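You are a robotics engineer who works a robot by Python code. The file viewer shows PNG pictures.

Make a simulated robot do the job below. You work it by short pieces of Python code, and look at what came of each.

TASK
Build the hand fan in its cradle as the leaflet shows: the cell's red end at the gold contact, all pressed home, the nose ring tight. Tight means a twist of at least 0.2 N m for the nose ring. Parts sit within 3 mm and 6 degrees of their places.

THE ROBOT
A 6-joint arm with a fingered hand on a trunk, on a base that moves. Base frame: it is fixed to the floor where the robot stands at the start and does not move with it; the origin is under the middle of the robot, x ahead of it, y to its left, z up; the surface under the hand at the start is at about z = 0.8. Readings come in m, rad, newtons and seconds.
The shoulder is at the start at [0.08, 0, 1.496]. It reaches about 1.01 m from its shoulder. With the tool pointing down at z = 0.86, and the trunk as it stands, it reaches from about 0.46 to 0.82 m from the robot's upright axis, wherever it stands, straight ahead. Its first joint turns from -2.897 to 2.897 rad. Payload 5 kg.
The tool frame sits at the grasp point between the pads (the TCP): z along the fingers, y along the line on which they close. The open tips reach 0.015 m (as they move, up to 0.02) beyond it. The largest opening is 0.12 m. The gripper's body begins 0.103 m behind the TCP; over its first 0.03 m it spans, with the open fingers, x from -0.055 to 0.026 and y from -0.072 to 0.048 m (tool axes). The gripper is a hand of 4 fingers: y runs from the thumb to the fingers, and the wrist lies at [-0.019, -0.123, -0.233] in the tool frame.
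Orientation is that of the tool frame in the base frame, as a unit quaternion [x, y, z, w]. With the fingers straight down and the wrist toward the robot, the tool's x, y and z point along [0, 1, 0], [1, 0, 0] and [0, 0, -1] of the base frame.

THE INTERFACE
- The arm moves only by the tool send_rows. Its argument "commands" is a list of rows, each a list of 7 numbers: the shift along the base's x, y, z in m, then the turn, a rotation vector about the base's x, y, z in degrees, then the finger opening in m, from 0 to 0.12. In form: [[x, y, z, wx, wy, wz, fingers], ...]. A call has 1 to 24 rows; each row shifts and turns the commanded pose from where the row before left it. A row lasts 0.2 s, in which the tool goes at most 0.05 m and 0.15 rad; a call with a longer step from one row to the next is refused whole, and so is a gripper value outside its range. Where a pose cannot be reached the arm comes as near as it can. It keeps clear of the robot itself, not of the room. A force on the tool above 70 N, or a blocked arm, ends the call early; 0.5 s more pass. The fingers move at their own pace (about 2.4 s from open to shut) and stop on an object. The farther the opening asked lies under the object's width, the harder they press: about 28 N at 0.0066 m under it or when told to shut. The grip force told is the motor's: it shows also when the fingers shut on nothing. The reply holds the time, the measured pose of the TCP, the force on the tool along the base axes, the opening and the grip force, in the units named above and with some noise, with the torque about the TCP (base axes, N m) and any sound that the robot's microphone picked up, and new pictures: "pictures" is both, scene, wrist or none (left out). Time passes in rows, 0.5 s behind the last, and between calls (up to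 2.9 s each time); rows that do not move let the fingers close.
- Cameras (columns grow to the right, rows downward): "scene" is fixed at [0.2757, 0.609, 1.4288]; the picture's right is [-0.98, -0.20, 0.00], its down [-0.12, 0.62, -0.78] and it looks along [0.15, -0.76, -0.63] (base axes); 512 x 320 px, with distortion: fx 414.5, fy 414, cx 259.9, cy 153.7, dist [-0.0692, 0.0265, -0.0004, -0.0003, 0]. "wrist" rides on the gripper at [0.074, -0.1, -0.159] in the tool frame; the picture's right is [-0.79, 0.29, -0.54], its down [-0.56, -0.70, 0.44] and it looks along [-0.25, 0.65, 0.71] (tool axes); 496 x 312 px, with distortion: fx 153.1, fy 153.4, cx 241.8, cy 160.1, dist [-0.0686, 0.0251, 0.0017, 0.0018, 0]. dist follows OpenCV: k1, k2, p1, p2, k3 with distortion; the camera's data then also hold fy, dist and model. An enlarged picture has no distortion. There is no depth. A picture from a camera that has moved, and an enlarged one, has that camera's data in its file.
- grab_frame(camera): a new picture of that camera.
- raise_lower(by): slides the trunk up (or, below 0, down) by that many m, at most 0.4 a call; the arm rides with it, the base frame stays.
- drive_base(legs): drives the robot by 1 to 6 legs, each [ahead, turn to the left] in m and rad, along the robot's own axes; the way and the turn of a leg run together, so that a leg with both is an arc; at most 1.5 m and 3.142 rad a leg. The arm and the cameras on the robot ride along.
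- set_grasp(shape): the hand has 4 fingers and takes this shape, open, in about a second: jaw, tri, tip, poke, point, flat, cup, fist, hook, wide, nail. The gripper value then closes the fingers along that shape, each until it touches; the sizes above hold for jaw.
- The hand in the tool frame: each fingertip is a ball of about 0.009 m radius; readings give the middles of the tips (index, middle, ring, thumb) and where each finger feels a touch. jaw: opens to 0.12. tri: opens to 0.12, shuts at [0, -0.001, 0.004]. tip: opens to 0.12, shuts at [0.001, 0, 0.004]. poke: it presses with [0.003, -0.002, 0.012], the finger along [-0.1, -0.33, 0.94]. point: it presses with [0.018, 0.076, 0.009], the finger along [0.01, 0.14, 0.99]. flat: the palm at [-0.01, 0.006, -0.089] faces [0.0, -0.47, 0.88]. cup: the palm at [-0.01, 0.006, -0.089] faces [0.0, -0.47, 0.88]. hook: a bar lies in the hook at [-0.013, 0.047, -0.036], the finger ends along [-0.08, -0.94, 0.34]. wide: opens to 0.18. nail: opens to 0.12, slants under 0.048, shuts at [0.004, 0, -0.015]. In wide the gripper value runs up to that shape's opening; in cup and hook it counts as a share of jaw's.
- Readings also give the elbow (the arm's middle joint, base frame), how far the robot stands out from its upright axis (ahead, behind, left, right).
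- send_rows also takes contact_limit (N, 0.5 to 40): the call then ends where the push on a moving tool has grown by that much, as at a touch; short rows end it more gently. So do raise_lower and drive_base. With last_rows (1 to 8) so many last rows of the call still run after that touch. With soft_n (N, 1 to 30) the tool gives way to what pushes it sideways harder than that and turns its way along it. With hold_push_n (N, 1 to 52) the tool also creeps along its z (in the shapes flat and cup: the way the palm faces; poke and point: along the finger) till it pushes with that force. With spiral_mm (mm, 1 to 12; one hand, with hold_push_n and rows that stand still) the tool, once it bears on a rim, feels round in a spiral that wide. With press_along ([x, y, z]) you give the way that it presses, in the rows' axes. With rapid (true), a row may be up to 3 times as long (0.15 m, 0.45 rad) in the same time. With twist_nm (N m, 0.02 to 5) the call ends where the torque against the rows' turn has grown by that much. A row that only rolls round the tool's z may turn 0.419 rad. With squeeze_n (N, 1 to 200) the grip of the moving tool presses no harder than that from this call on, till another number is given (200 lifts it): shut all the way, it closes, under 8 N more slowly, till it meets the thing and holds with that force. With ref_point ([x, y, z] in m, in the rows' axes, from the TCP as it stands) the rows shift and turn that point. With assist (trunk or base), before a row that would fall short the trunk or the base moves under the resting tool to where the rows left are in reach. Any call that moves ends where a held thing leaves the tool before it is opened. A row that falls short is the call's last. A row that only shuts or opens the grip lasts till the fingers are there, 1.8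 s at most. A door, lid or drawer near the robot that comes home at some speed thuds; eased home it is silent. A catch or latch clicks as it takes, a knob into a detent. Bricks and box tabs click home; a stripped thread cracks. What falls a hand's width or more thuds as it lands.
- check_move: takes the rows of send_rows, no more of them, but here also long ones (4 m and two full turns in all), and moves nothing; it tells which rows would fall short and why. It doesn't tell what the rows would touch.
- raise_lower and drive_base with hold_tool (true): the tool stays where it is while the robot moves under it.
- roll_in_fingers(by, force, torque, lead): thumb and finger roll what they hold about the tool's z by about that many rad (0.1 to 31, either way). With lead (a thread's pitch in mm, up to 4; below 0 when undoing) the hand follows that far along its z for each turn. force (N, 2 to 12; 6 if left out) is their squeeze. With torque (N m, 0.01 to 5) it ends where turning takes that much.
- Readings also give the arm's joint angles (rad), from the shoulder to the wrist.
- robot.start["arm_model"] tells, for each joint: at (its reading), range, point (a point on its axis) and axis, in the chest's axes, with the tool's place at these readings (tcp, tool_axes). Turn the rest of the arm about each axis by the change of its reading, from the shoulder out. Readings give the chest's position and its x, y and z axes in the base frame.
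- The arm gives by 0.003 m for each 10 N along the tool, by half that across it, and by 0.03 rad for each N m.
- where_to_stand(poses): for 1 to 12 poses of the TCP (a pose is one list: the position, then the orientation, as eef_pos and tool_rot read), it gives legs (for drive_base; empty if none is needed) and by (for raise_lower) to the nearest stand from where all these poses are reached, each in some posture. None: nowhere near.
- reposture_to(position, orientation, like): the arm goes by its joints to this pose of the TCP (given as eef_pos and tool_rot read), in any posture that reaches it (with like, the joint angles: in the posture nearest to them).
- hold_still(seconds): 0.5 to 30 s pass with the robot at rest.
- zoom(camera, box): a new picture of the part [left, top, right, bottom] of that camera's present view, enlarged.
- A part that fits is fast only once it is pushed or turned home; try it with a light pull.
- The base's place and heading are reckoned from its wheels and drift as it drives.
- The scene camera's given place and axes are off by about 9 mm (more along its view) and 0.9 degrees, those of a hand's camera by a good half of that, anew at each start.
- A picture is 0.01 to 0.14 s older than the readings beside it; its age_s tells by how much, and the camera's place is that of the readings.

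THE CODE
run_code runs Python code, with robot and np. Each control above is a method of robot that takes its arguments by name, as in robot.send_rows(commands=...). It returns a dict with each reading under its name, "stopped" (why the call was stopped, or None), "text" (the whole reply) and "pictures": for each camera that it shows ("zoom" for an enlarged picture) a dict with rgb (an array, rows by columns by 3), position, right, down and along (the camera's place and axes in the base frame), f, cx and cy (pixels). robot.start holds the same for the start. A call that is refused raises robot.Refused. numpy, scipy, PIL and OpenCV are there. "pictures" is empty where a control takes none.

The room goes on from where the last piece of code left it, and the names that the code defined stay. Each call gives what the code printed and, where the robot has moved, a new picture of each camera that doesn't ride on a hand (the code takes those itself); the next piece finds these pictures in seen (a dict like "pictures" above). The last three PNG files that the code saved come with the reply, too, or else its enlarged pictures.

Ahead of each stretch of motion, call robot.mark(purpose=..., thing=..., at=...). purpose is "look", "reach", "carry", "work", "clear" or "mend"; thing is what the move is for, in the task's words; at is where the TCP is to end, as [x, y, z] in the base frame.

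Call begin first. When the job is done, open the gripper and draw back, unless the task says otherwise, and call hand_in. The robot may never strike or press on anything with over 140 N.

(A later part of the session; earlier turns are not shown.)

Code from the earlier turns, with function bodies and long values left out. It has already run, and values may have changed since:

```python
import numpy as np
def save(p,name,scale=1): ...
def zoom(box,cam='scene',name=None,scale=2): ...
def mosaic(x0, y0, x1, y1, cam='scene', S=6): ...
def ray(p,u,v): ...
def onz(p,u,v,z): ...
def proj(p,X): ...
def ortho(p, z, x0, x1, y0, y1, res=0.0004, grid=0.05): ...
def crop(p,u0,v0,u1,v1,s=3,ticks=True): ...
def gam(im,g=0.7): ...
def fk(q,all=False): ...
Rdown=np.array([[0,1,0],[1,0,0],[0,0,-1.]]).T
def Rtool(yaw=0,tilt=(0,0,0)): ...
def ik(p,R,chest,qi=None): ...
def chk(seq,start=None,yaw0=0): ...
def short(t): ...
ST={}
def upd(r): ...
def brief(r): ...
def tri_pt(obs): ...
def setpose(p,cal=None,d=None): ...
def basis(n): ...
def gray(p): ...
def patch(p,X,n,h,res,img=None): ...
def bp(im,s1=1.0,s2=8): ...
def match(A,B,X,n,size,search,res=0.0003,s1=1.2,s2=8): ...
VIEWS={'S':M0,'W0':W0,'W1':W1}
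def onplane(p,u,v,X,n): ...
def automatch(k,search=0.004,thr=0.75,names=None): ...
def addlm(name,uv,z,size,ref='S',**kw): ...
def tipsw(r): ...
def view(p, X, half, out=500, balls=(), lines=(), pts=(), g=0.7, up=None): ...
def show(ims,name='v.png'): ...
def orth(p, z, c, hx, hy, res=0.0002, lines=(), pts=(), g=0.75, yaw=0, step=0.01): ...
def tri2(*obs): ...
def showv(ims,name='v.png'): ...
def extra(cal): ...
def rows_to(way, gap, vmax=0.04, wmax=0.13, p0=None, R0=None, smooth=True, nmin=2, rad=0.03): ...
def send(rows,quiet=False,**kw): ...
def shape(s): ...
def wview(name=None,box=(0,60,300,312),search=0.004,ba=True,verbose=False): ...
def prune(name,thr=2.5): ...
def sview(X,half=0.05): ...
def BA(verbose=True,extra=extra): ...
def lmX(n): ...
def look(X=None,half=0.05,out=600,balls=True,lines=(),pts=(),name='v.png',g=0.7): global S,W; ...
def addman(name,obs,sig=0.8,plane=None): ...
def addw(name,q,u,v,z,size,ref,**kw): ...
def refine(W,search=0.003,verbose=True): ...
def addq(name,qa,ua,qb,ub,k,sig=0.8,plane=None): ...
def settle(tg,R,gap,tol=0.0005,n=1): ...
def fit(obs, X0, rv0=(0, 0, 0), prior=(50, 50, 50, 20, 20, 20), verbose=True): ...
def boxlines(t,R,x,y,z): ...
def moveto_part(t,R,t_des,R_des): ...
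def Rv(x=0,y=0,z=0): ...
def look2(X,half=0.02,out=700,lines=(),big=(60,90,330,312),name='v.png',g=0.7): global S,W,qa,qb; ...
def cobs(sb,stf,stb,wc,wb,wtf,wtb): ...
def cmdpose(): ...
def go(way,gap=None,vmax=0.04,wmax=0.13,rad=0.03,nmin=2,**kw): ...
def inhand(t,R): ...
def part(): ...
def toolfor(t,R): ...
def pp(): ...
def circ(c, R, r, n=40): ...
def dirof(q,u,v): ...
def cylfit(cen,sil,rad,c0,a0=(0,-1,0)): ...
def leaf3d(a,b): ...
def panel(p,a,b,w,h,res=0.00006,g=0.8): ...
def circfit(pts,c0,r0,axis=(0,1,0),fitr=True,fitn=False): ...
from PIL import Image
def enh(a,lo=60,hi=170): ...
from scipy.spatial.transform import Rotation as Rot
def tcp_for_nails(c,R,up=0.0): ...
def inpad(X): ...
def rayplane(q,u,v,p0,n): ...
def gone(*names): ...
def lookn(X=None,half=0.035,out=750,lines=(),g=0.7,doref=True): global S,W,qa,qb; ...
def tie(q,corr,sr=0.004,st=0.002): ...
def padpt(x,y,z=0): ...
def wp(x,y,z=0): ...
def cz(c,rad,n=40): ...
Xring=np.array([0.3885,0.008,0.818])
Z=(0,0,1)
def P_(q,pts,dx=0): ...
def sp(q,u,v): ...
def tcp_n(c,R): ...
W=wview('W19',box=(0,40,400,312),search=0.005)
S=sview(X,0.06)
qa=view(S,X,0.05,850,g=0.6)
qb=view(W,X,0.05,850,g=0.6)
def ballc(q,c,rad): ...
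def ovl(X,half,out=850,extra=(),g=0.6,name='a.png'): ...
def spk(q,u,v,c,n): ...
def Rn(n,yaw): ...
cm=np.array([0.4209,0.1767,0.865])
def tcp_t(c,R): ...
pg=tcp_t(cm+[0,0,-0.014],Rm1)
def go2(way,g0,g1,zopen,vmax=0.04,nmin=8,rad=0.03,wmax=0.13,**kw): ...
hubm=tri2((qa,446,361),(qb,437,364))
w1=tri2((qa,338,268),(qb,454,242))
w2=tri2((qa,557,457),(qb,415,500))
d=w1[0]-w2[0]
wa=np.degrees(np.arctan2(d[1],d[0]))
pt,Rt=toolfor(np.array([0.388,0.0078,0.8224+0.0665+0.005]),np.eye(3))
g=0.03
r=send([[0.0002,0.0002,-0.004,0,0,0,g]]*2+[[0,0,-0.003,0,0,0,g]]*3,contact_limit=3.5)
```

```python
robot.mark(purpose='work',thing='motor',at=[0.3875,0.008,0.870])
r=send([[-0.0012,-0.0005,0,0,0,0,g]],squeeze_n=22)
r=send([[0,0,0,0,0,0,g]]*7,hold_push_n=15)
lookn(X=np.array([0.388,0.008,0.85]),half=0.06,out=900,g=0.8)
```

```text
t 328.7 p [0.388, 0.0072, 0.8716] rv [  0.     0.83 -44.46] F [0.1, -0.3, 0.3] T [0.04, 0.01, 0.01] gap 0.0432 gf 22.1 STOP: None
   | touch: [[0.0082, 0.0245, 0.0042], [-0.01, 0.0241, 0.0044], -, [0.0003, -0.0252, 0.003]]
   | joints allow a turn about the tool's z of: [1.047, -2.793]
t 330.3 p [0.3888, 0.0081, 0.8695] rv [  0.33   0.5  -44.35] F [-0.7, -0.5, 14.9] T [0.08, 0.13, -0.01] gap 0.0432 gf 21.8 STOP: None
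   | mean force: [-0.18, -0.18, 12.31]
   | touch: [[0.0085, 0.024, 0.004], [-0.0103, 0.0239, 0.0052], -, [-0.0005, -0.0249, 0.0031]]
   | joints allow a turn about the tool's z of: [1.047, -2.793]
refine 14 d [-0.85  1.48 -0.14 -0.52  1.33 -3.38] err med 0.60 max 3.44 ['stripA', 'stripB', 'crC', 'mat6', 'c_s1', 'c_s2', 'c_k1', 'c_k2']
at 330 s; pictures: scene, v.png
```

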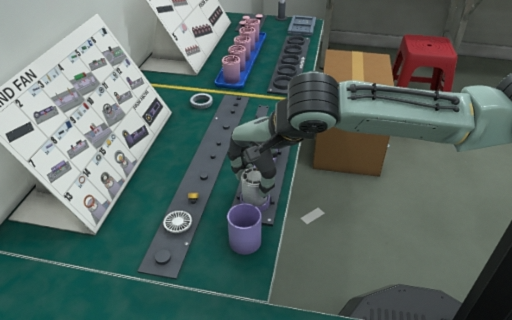

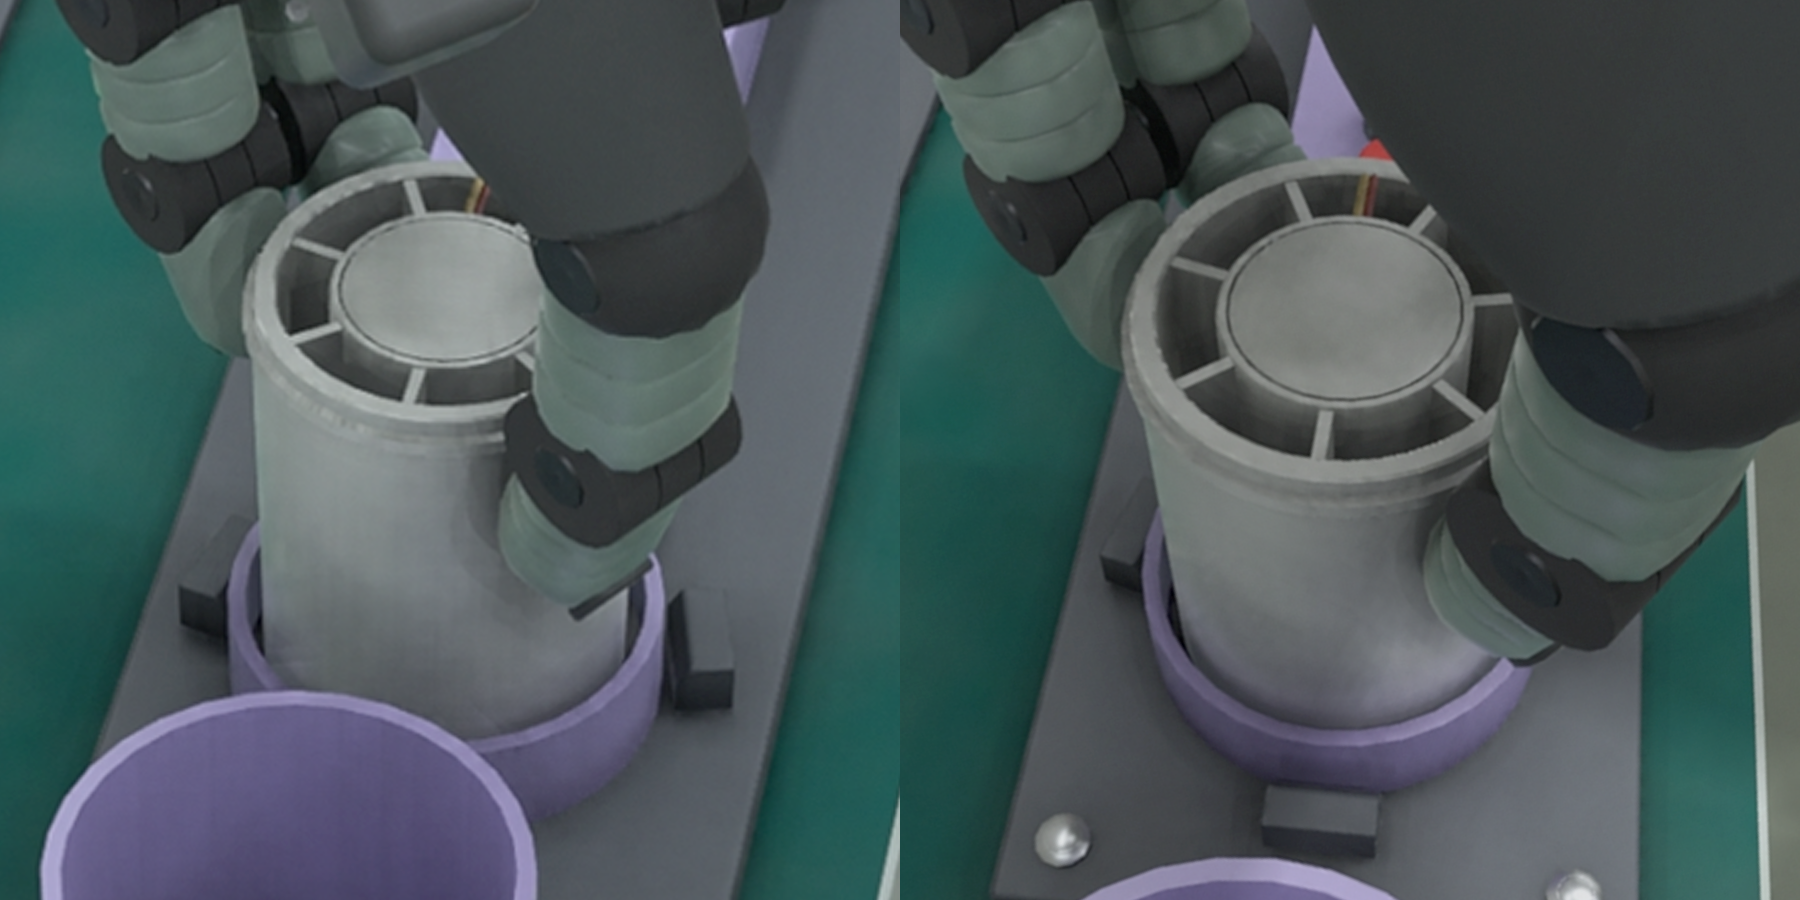

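```python
hubm=tri2((qa,440,290),(qb,446,312)); print(hubm)
zt=0.880
for q,a_,b_ in ((qa,(482,179),(409,402)),(qb,(467,175),(420,457))):
    A=rayplane(q,*a_,np.array([0,0,zt]),np.array([0,0,1.]));B=rayplane(q,*b_,np.array([0,0,zt]),np.array([0,0,1.])); d=A-B
    print((A+B)/2,np.degrees(np.arctan2(d[1],d[0])))
cro,rro,_=circfit(P_(qa,[(228,605),(664,605),(480,752),(580,722),(245,535),(275,688)])+P_(qb,[(1142,580),(1340,745),(1200,690),(1480,697)],900),Xring,29.8,Z,False,False)
```

```text
(array([0.3879, 0.0138, 0.8842]), np.float64(0.17))
[0.3883 0.009  0.88  ] -90.449654169497
[0.3885 0.0091 0.88  ] -90.35536260971202
circ [0.3886 0.0074 0.8221] r 29.80 n [-0.  0.  1.] sd [0.09 0.22 0.3  0.   0.   0.  ] rms 0.29
at 330 s; pictures: none, as the robot has not moved
```

```python
robot.mark(purpose='clear',thing='motor',at=[0.388,0.008,0.905])
r=go([np.array(r['eef_pos'])+np.array([-0.0003,-0.0011,0.0018])],gap=0.03,nmin=1)
r=send([[0,0,0,0,0,0,0.066]],squeeze_n=10)
cbar=np.array([0.3877,0.1032,0.8697]); Rb1=Rv(0,0,10)@Rdown
pg=cbar+np.array([0,0,-0.015])-Rb1@np.array([0.001,-0.001,0.004])-np.array([0,0.0005,0]); print(pg)
robot.mark(purpose='reach',thing='barrel',at=pg.tolist())
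ST['turn_from']=0.025
way=[np.array([0.388,0.008,0.907]),(np.array([pg[0],pg[1]-0.003,0.907]),Rb1),np.array([pg[0],pg[1],0.889])]
r=go(way,gap=0.078,nmin=8,rad=0.015); ST['turn_from']=0
lookn(X=np.array([0.388,0.065,0.87]),half=0.09,out=900,g=0.8)
```

```text
t 330.8 p [0.3892, 0.007, 0.8697] rv [  0.17   0.83 -44.57] F [-0.6, -0.8, 0.7] T [0.07, 0.08, -0.01] gap 0.0428 gf 22.3 STOP: None
   | touch: [[0.0096, 0.024, 0.0048], [-0.0105, 0.0239, 0.0052], -, [0.0006, -0.0246, 0.0034]]
   | joints allow a turn about the tool's z of: [1.047, -2.618]
t 332.3 p [0.3862, 0.0081, 0.8711] rv [  0.17   0.83 -44.57] F [0.0, -0.4, 0.0] T [0.0, 0.0, 0.0] gap 0.0658 gf 0.0 STOP: None
   | mean force: [0.05, -0.11, 0.23]
   | joints allow a turn about the tool's z of: [1.047, -2.618]
[0.3889 0.1019 0.8587]
t 335.1 p [0.3908, 0.1027, 0.8896] rv [ 0.16  0.   10.14] F [-0.4, 0.1, -0.2] T [0.0, 0.0, 0.01] gap 0.0768 gf 0.1 STOP: None
   | joints allow a turn about the tool's z of: [1.745, -1.92]
refine 54 d [ 0.15 -0.05 -0.68 -1.05  1.39 -1.72] err med 0.26 max 2.67 ['stripA', 'stripB', 'stripC', 'stripD', 'crA', 'crC', 'mat17', 'mat23', 'mat28', 'c_s2', 'c_k2']
at 335 s; pictures: scene, v.png
```

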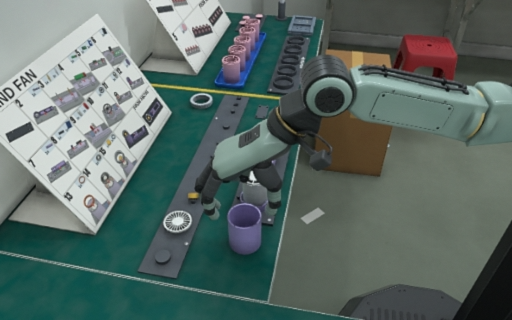

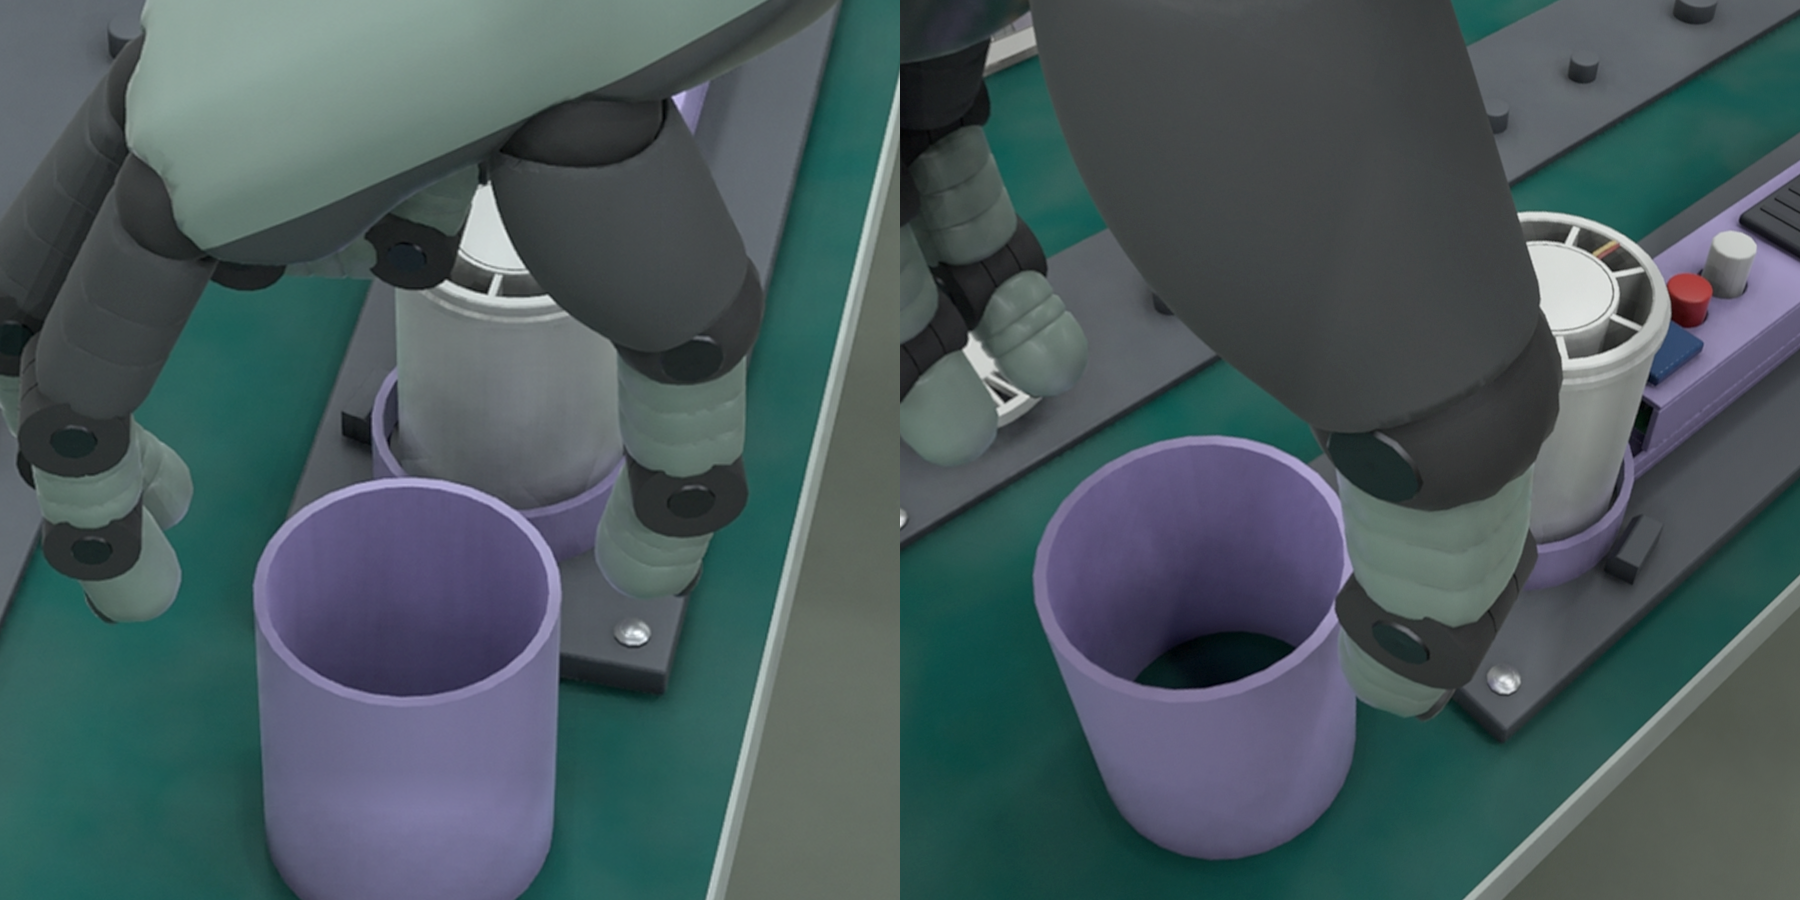

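```python
Xm2=np.array([0.388,0.008,0.85])
q1=view(S,Xm2,0.055,900,g=0.8);q2=view(W,Xm2,0.055,900,g=0.8)
Image.fromarray(np.hstack([q1['rgb'],q2['rgb']]).astype(np.uint8)).save('a.png')
```

```text
at 335 s; pictures: a.png
```

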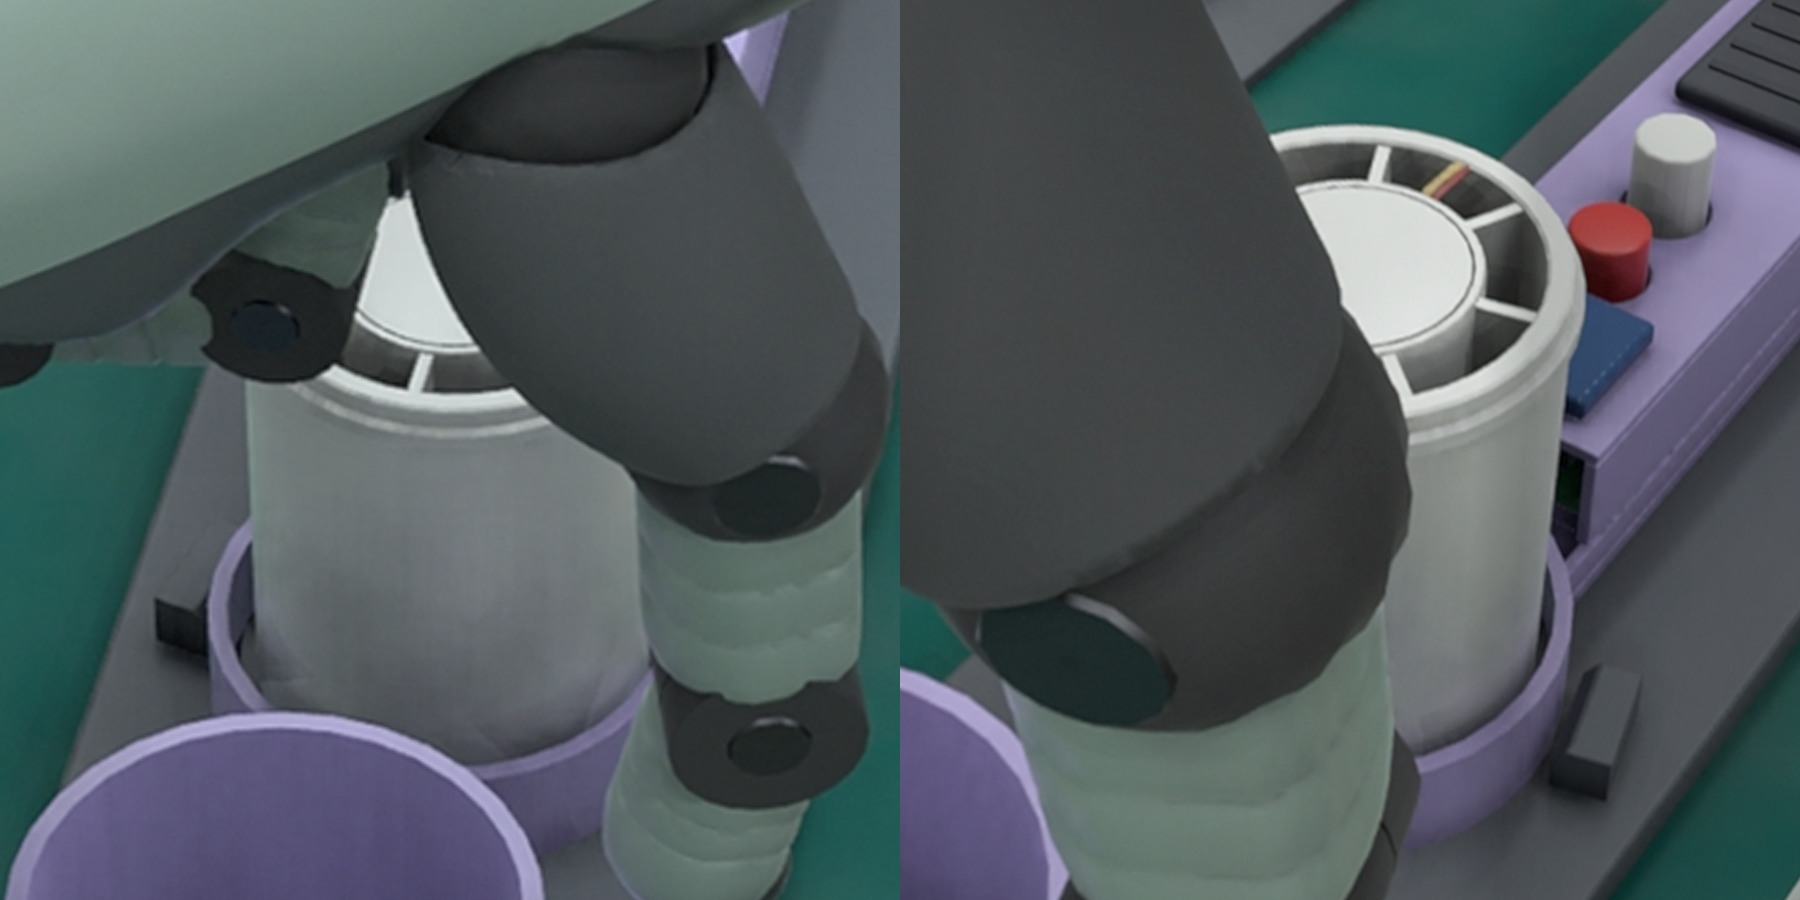

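```python
ch,rh,_=circfit(P_(q1,[(358,312),(400,337),(445,345)])+P_(q2,[(1300,195),(1360,187),(1430,204),(1474,265),(1440,324),(1380,346)],900),np.array([0.388,0.008,0.88]),13.6,Z,True,False)
print(tri2((q1,421,375),(q2,410,375)) if False else '')
cro,rro,_=circfit(P_(q1,[(208,600),(480,780),(600,742),(232,538),(245,702)])+P_(q2,[(1573,610),(1425,776),(1520,718),(1558,545)],900),Xring,29.8,Z,False,False)
d=pg-np.array(r['eef_pos']); print(d)
r=send([[d[0]*f,d[1]*f,d[2]*f,0,0,0,0.074] for f in (0.3,0.35,0.25,0.1)],contact_limit=3)
g=0.035
if not r['stopped']:
    r=send([[0,0,0,0,0,0,g]]*3,squeeze_n=10)
print(r['fingertips'])
lookn(X=cbar+np.array([0,0,-0.02]),half=0.06,out=850,g=0.8)
```

```text
circ [0.3874 0.0081 0.8803] r 13.69 n [-0. -0.  1.] sd [0.3  0.58 0.52 0.05 0.   0.  ] rms 0.14

circ [0.3879 0.0098 0.8245] r 29.80 n [-0.  0.  1.] sd [0.22 0.6  0.72 0.   0.   0.  ] rms 0.21
[-0.0019 -0.0008 -0.0309]
t 336.8 p [0.3867, 0.1015, 0.8585] rv [0.16 0.   9.98] F [0.5, 0.2, 0.4] T [-0.01, 0.01, 0.01] gap 0.0734 gf 0.1 STOP: None
   | joints allow a turn about the tool's z of: [1.92, -2.094]
t 338.7 p [0.3868, 0.1015, 0.8587] rv [0.16 0.   9.98] F [-0.2, 0.1, -0.8] T [-0.01, -0.01, 0.02] gap 0.0513 gf 10.2 STOP: None
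   | mean force: [-0.03, -0.18, 0.26]
   | touch: [[0.0084, 0.0271, 0.0045], [-0.0086, 0.0274, 0.0051], -, [0.0, -0.029, 0.0022]]
   | joints allow a turn about the tool's z of: [1.92, -2.094]
[[0.0105, 0.0355, 0.0053], [-0.012, 0.0343, 0.0048], [-0.0333, -0.0064, -0.0749], [0.0002, -0.037, 0.0034]]
refine 43 d [ 1.31 -0.38 -0.69 -0.32 -0.05 -0.51] err med 0.19 max 2.17 ['stripA', 'stripB', 'crA', 'crC', 'mat17', 'c_s2']
at 339 s; pictures: scene, v.png
```

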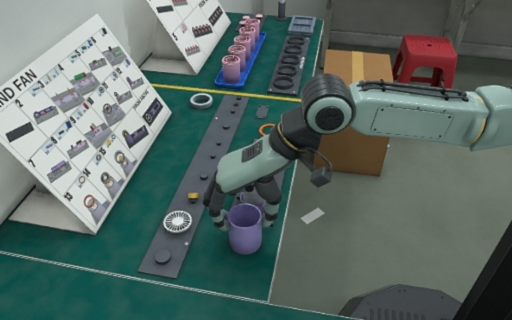

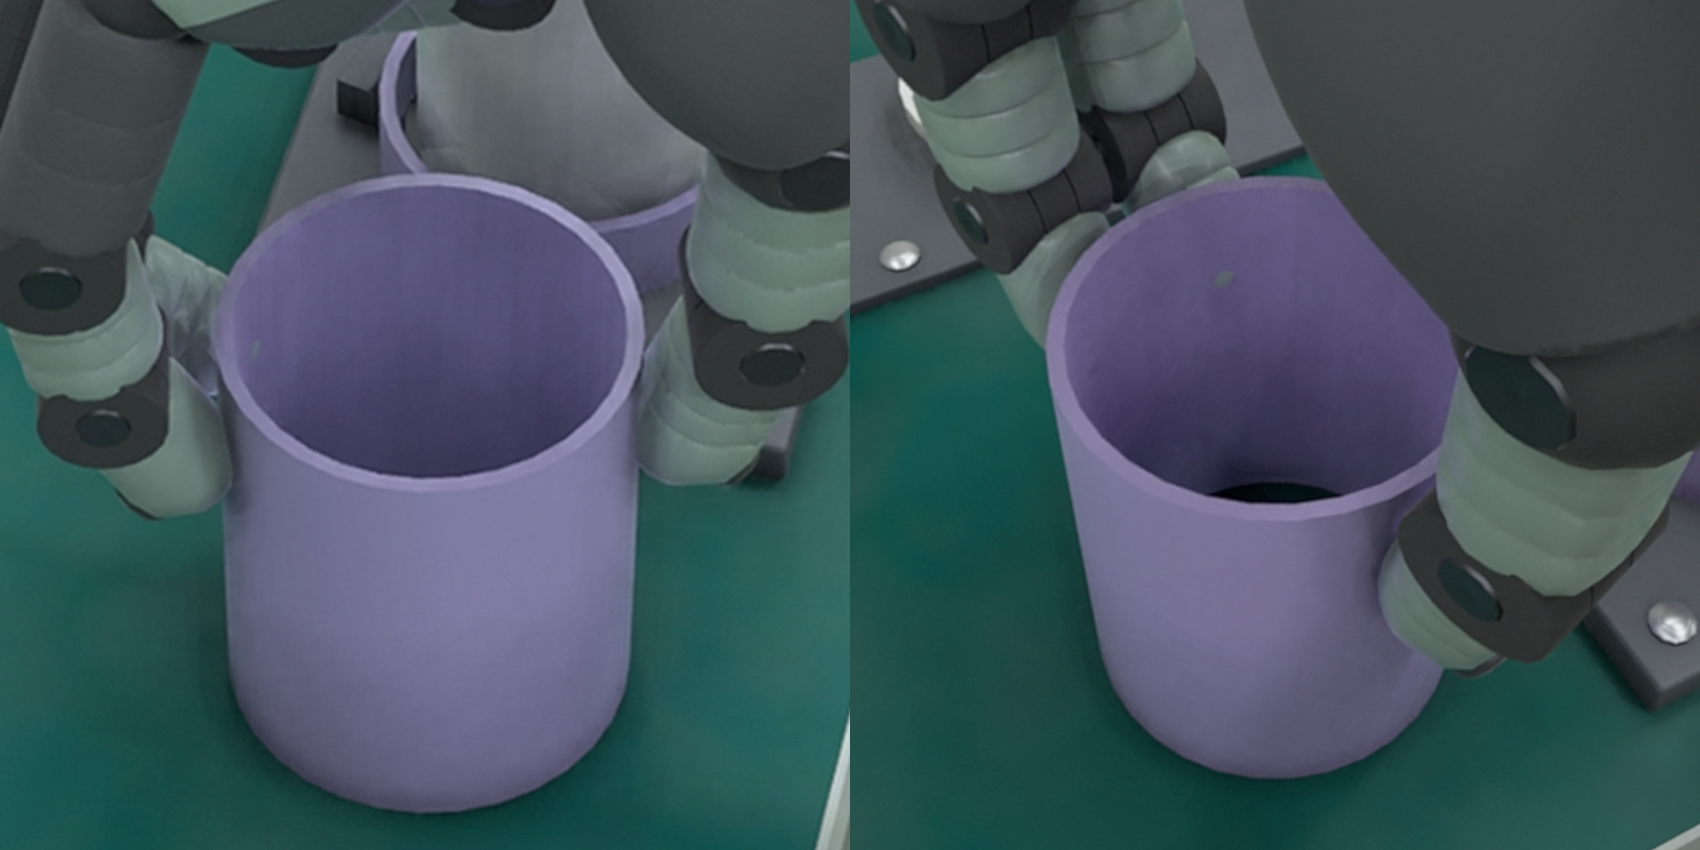

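```python
cb2,_,_=circfit(P_(qa,[(430,173),(215,330),(645,330),(430,491),(280,444),(585,218)])+P_(qb,[(1280,177),(1047,345),(1280,519),(1120,468),(1110,228)],850),cbar,29.8,Z,False,False)
inhand(cb2,np.eye(3))
pt,Rt=toolfor(np.array([0.3874,0.008,0.8803+0.0712+0.0035]),np.eye(3)); print(pt)
robot.mark(purpose='carry',thing='barrel',at=[float(pt[0]),float(pt[1]),0.883])
r=go([np.array([0.3868,0.1015,0.90]),np.array([0.387,0.085,0.956]),np.array([pt[0],pt[1]+0.004,0.956]),pt],gap=g,vmax=0.035,nmin=10,rad=0.02)
r=send([[0,0,0,0,0,0,g]])
lookn(X=np.array([0.388,0.008,0.905]),half=0.07,out=900,g=0.8)
```

```text
circ [0.387  0.1029 0.8702] r 29.80 n [ 0. -0.  1.] sd [0.09 0.11 0.13 0.   0.   0.  ] rms 0.30
[0.3872 0.0066 0.9435]
t 341.1 p [0.3881, 0.0059, 0.9414] rv [0.24 0.08 9.98] F [0.0, -0.4, -0.6] T [0.0, 0.02, -0.01] gap 0.0513 gf 9.4 STOP: None
   | touch: [[0.0082, 0.0279, 0.0054], [-0.0087, 0.0268, 0.0051], -, [-0.0001, -0.0289, 0.0029]]
   | joints allow a turn about the tool's z of: [1.571, -1.396]
t 341.4 p [0.388, 0.0058, 0.9413] rv [0.16 0.   9.98] F [-0.6, 0.2, 0.0] T [0.0, 0.0, 0.0] gap 0.0513 gf 9.6 STOP: None
   | mean force: [0.41, 0.23, -0.46]
   | touch: [[0.0081, 0.0281, 0.0053], [-0.0086, 0.0272, 0.0046], -, [0.0001, -0.0289, 0.003]]
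   | joints allow a turn about the tool's z of: [1.571, -1.396]
refine 66 d [ 0.34 -0.15  1.01  0.87  0.48  1.09] err med 0.28 max 1.24 ['stripB', 'stripC', 'stripD', 'crA', 'crB', 'crC', 'mat28', 'c_s1', 'c_s2', 'c_s3', 'c_k1', 'c_k2', 'c_k3']
at 341 s; pictures: scene, v.png
```

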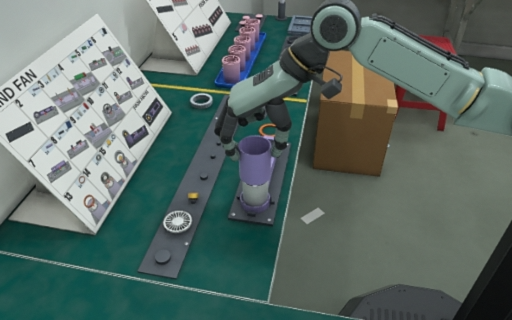

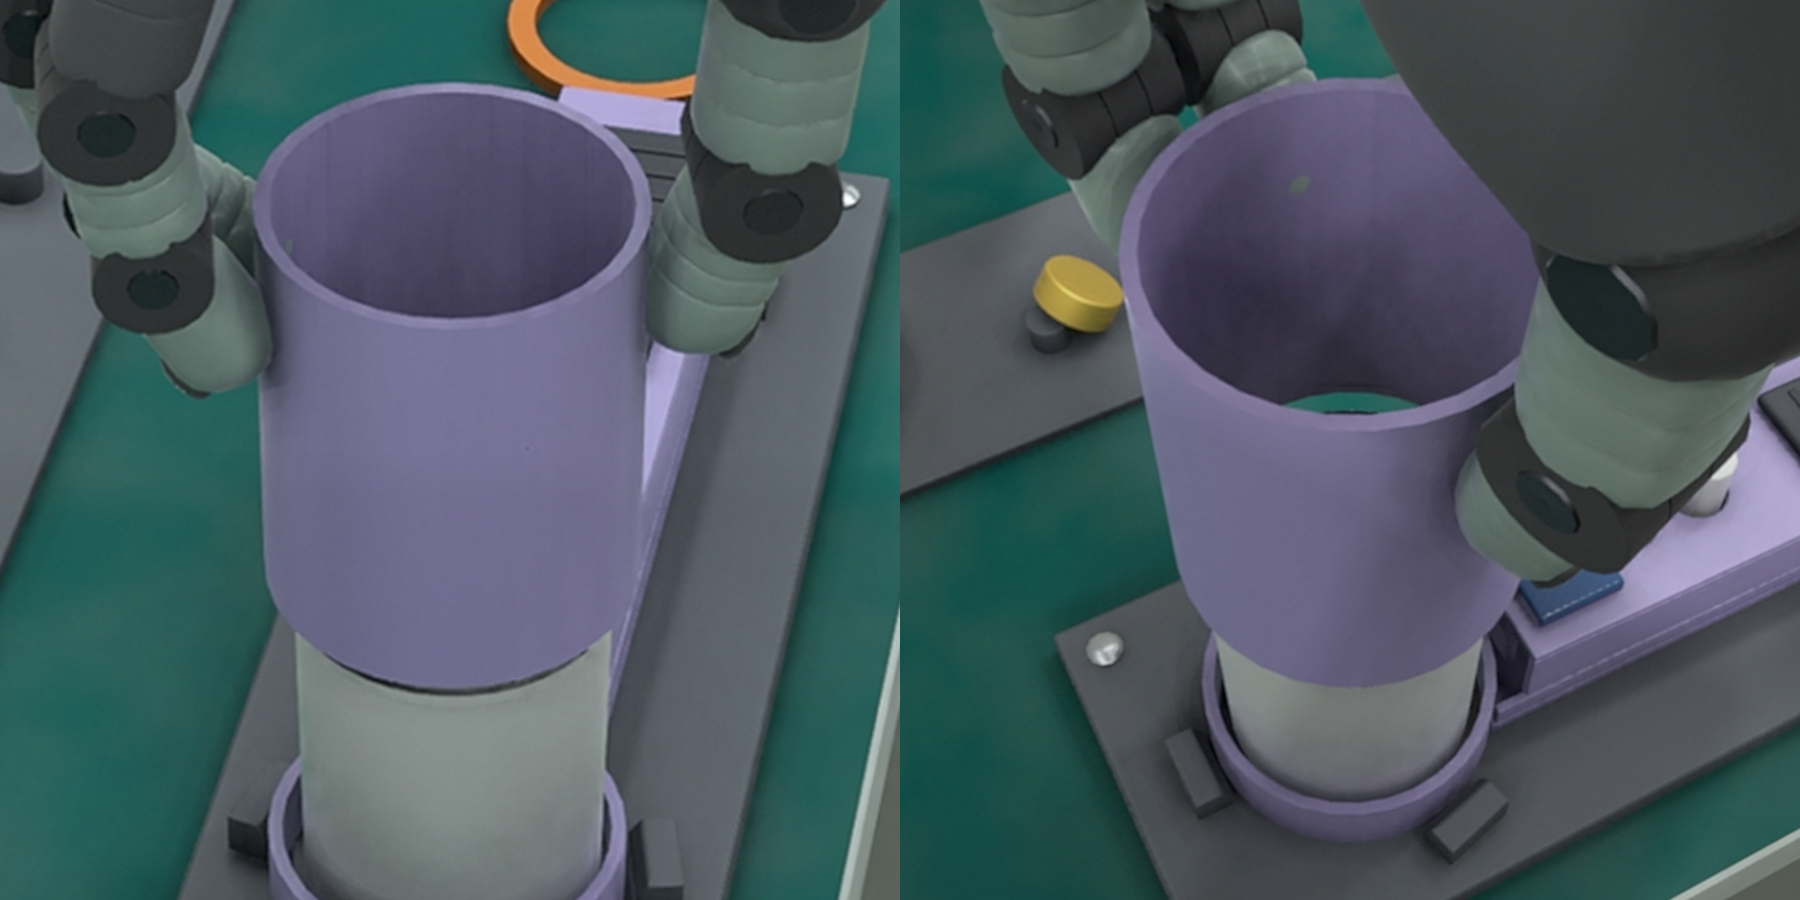

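```python
ct,_,nt=circfit(P_(qa,[(453,82),(254,205),(652,205),(453,329),(310,290),(600,122)])+P_(qb,[(1350,77),(1119,255),(1360,430),(1190,376),(1190,128)],900),np.array([0.388,0.008,0.953]),29.8,Z,False,True)
cbm,_,_=circfit(P_(qa,[(453,690),(266,572),(296,632),(610,632),(360,672),(550,670)])+P_(qb,[(1360,687),(1213,627),(1484,636),(1280,672),(1430,672)],900),np.array([0.388,0.008,0.882]),29.8,Z,False,False)
cro,_,_=circfit(P_(qa,[(269,835),(627,835),(299,762),(607,772),(300,897)])+P_(qb,[(1203,690),(1497,690),(1350,811),(1250,778),(1450,780)],900),Xring,29.8,Z,False,False)
```

```text
circ [0.3878 0.0074 0.9538] r 29.80 n [-0.001 -0.005  1.   ] sd [0.08 0.12 0.11 0.   0.36 0.23] rms 0.20
circ [0.388  0.0072 0.8815] r 29.80 n [-0.  0.  1.] sd [0.07 0.15 0.18 0.   0.   0.  ] rms 0.23
circ [0.3886 0.0075 0.8218] r 29.80 n [ 0. -0.  1.] sd [0.07 0.11 0.2  0.   0.   0.  ] rms 0.41
at 341 s; pictures: none, as the robot has not moved
```

```python
rows=[[0.0001,0.0001,-0.005,0,0,0,g]]*4+[[0.0001,0,-0.01,0,0,0,g]]*3+[[0,0,-0.003,0,0,0,g]]*5
r=send(rows,contact_limit=3.5)
lookn(X=np.array([0.388,0.008,0.855]),half=0.06,out=900,g=0.8)
```

```text
t 345.1 p [0.3892, 0.0055, 0.8829] rv [ 0.24 -0.08  9.98] F [-0.9, -1.1, -1.6] T [0.01, -0.01, -0.03] gap 0.0514 gf 9.8 STOP: stopped in row 12: the force on the tool changed by as much as was asked; the commanded pose now lies on the row's line, as far along as the tool got
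   | touch: [[0.0081, 0.0276, 0.0052], [-0.0094, 0.027, 0.0036], -, [0.0005, -0.0303, 0.0028]]
   | joints allow a turn about the tool's z of: [1.92, -1.745]
   | heard: snap
   | stopped in row 12: the force on the tool changed by as much as was asked; the commanded pose now lies on the row's line, as far along as the tool got
refine 53 d [ 0.13  0.37 -0.67 -1.15  2.04  0.07] err med 0.34 max 2.91 ['stripB', 'stripC', 'stripD', 'crA', 'crC', 'c_s1', 'c_s2', 'c_s3', 'c_k1', 'c_k2']
at 345 s; pictures: scene, v.png
```

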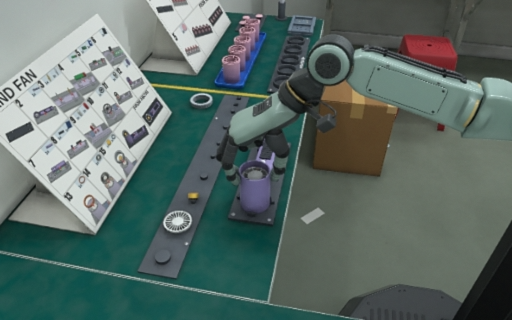

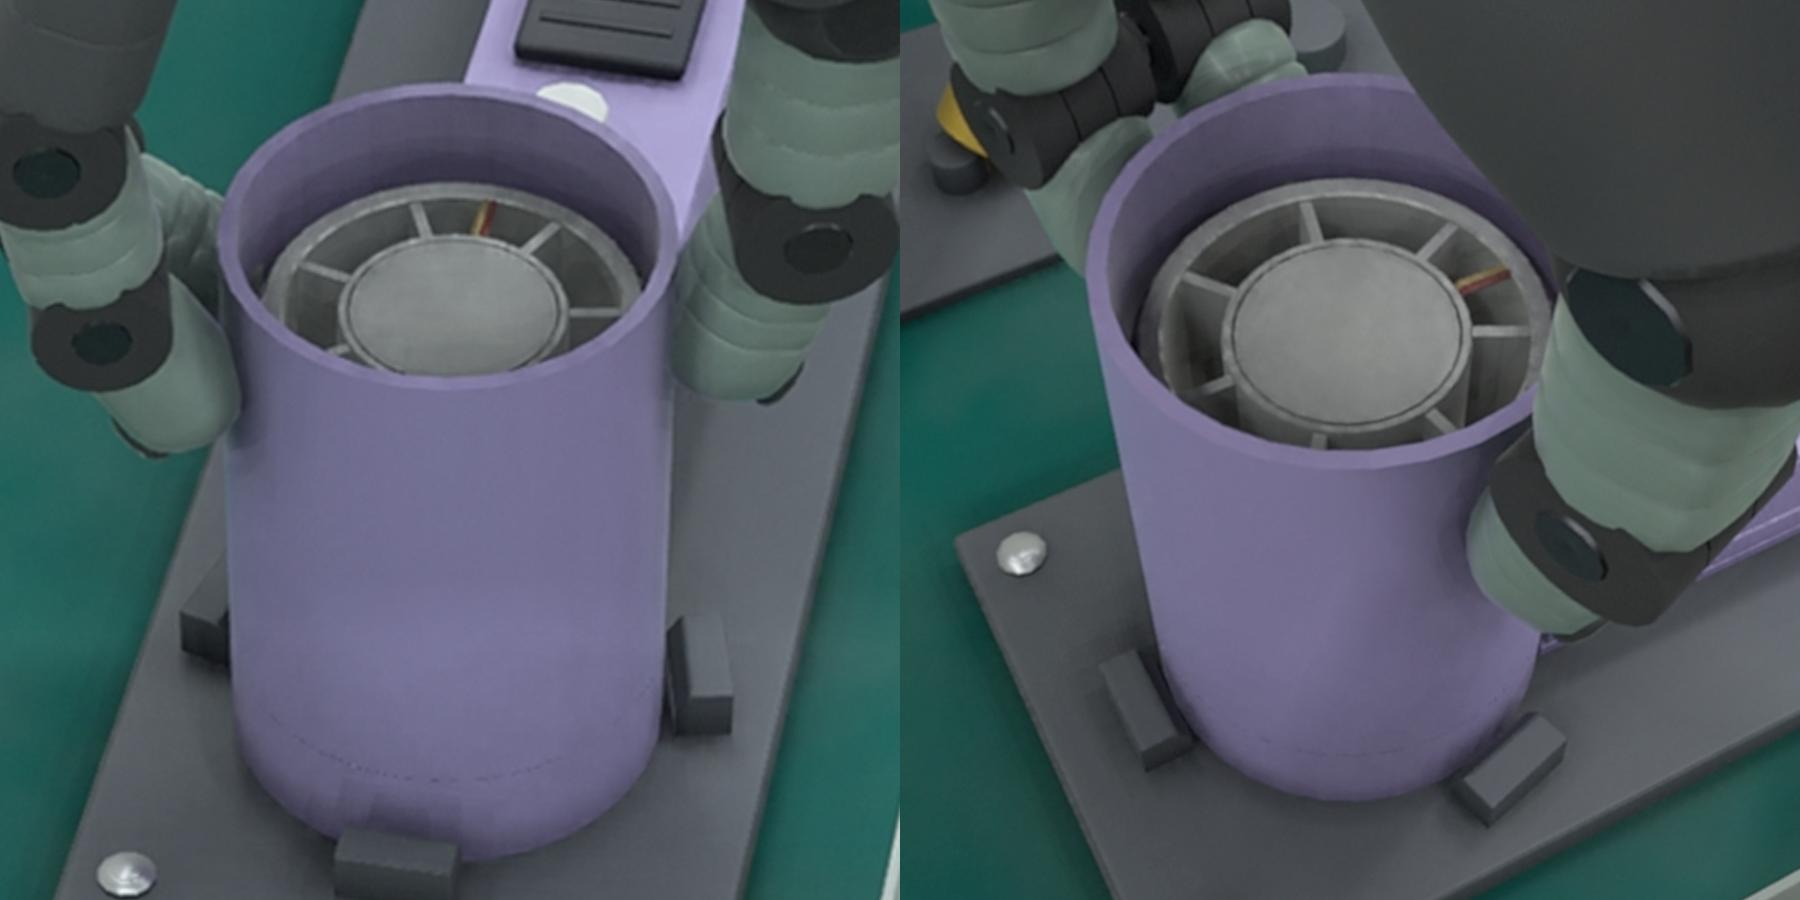

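```python
robot.mark(purpose='work',thing='barrel',at=[0.389,0.0055,0.882])
r=send([[0,0,0,0,0,0,g]]*4,hold_push_n=8)
ct,_,nt=circfit(P_(qa,[(450,82),(218,232),(680,232),(450,391),(290,347),(615,343),(300,113)])+P_(qb,[(1340,72),(1087,260),(1345,468),(1170,410),(1165,130),(1520,418)],900),np.array([0.388,0.008,0.893]),29.8,Z,False,True)
print(tri2((qa,453,312),(qb,447,335)))
Xk=np.array([0.402,-0.25,0.802])
qk={k:view(VIEWS[k],Xk,0.036,600,g=0.8) for k in ('S','W8','W12')}
Image.fromarray(np.hstack([q['rgb'] for q in qk.values()]).astype(np.uint8)).save('a.png')
```

```text
t 346.5 p [0.3892, 0.0064, 0.8834] rv [ 0.24 -0.08  9.98] F [-1.8, 0.6, 6.9] T [0.01, 0.04, -0.03] gap 0.0522 gf 9.9 STOP: None
   | mean force: [-0.95, -0.24, 6.6]
   | touch: [[0.0094, 0.0264, 0.0043], [-0.0087, 0.0263, 0.0042], -, [-0.0006, -0.0304, 0.0027]]
   | joints allow a turn about the tool's z of: [1.92, -1.745]
circ [0.3885 0.0077 0.8938] r 29.80 n [-0.004  0.002  1.   ] sd [0.09 0.12 0.14 0.   0.35 0.28] rms 0.28
(array([0.3874, 0.0087, 0.8806]), np.float64(0.05))
at 347 s; pictures: scene, a.png
```

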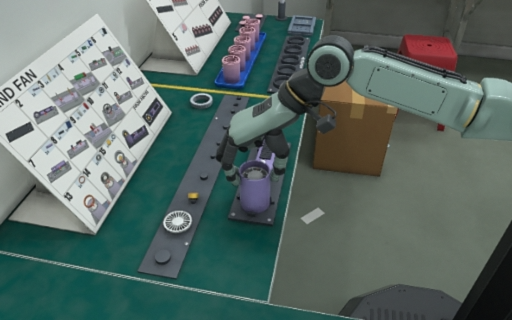

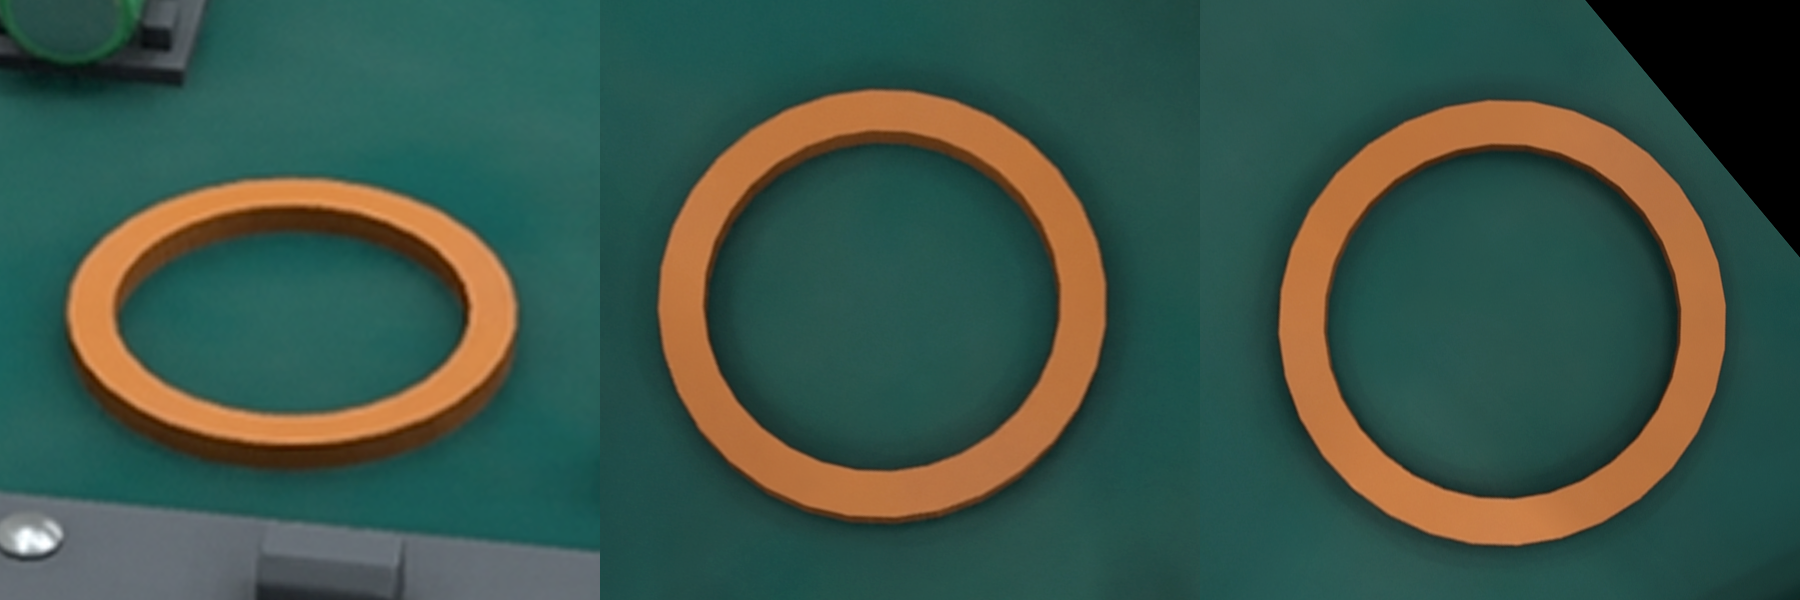

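```python
ck,rk,_=circfit(P_(qk['S'],[(292,177),(66,310),(518,310),(292,445)])+P_(qk['W8'],[(882,89),(658,300),(1107,300),(882,517),(724,150),(1042,452)],600)+P_(qk['W12'],[(1503,99),(1279,322),(1726,322),(1503,545)],1200),Xk,26.5,Z,True,False)
ckb,_,_=circfit(P_(qk['S'],[(292,470),(150,437),(440,434)])+P_(qk['W8'],[(882,523)],600),ck-[0,0,0.004],rk,Z,False,False)
robot.mark(purpose='clear',thing='barrel',at=[0.39,-0.03,0.925])
r=go([np.array(r['eef_pos'])+np.array([0,0,0.0003])],gap=0.076,nmin=1)
r=send([[0,0,0,0,0,0,0.076]])
Rk=Rv(0,-1.2,0)@Rdown
pg=tcp_n(ck+np.array([0,0,-0.002]),Rk); print(pg)
robot.mark(purpose='reach',thing='gasket',at=pg.tolist())
r=go([np.array([0.389,0.005,0.925]),(np.array([0.395,-0.12,0.915]),Rk),np.array([0.40,-0.21,0.885])],gap=0.09,nmin=7)
shape('nail')
r=go([np.array([pg[0],pg[1]+0.003,0.86]),(pg+np.array([0,0,0.014]),Rk)],gap=0.047,nmin=9)
r=send([[0,0,0,0,0,0,0.047]]*2)
print(r['fingertips'])
lookn(X=ck+np.array([0,0,0.008]),half=0.05,out=850,g=0.7)
```

```text
circ [ 0.4027 -0.2479  0.8022] r 26.95 n [-0.  0.  1.] sd [0.06 0.07 0.09 0.04 0.   0.  ] rms 0.16
circ [ 0.4028 -0.2491  0.7976] r 26.95 n [-0.  0.  1.] sd [0.2  1.76 1.35 0.   0.   0.  ] rms 0.21
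t 347.2 p [0.3891, 0.0064, 0.8836] rv [ 0.24 -0.08 10.14] F [0.1, 0.3, 0.3] T [-0.01, 0.0, -0.02] gap 0.0543 gf 0.0 STOP: None
   | touch: [[0.0085, 0.0282, 0.0047], [-0.0092, 0.027, 0.0036], -, [-0.0004, -0.0298, 0.0026]]
   | joints allow a turn about the tool's z of: [1.92, -1.745]
t 348.0 p [0.389, 0.0064, 0.8829] rv [ 0.24 -0.08 10.14] F [-0.4, 0.1, -0.7] T [0.0, -0.01, -0.02] gap 0.074 gf 0.1 STOP: None
   | mean force: [0.18, 0.18, 0.47]
   | joints allow a turn about the tool's z of: [1.92, -1.745]
[ 0.4038 -0.2519  0.7962]
t 350.3 p [0.3996, -0.2103, 0.8829] rv [ 0.  -1.3  0. ] F [-0.2, 0.5, -0.4] T [-0.02, 0.0, 0.01] gap 0.0867 gf 0.2 STOP: None
   | joints allow a turn about the tool's z of: [2.443, -1.745]
nail [[0.0008, 0.0682, 0.0028], [-0.012, -0.0032, -0.0504], [-0.0323, -0.0071, -0.066], [0.0003, -0.0688, 0.0037]] 0.1155 [0.3996, -0.2107, 0.8827]
t 353.5 p [0.4044, -0.2517, 0.8109] rv [-0.16 -1.3   0.  ] F [-0.3, -0.2, 0.0] T [-0.04, 0.01, 0.02] gap 0.0437 gf 0.0 STOP: None
   | joints allow a turn about the tool's z of: [3.316, -1.92]
t 354.0 p [0.4043, -0.2516, 0.811] rv [-0.16 -1.3   0.  ] F [-0.4, 0.8, 0.6] T [0.03, 0.03, -0.01] gap 0.0469 gf 0.1 STOP: None
   | mean force: [-0.44, -0.13, -0.07]
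   | joints allow a turn about the tool's z of: [3.316, -1.92]
[[0.002, 0.0327, -0.0147], [-0.0105, -0.0043, -0.0562], [-0.0331, -0.0083, -0.0657], [0.0017, -0.033, -0.0167]]
refine 6 d [ 1.15 -0.46 -0.05 -0.3  -0.68  1.46] err med 0.35 max 2.05 ['crA', 'crB', 'c_s3', 'c_k3']
at 354 s; pictures: scene, v.png
```

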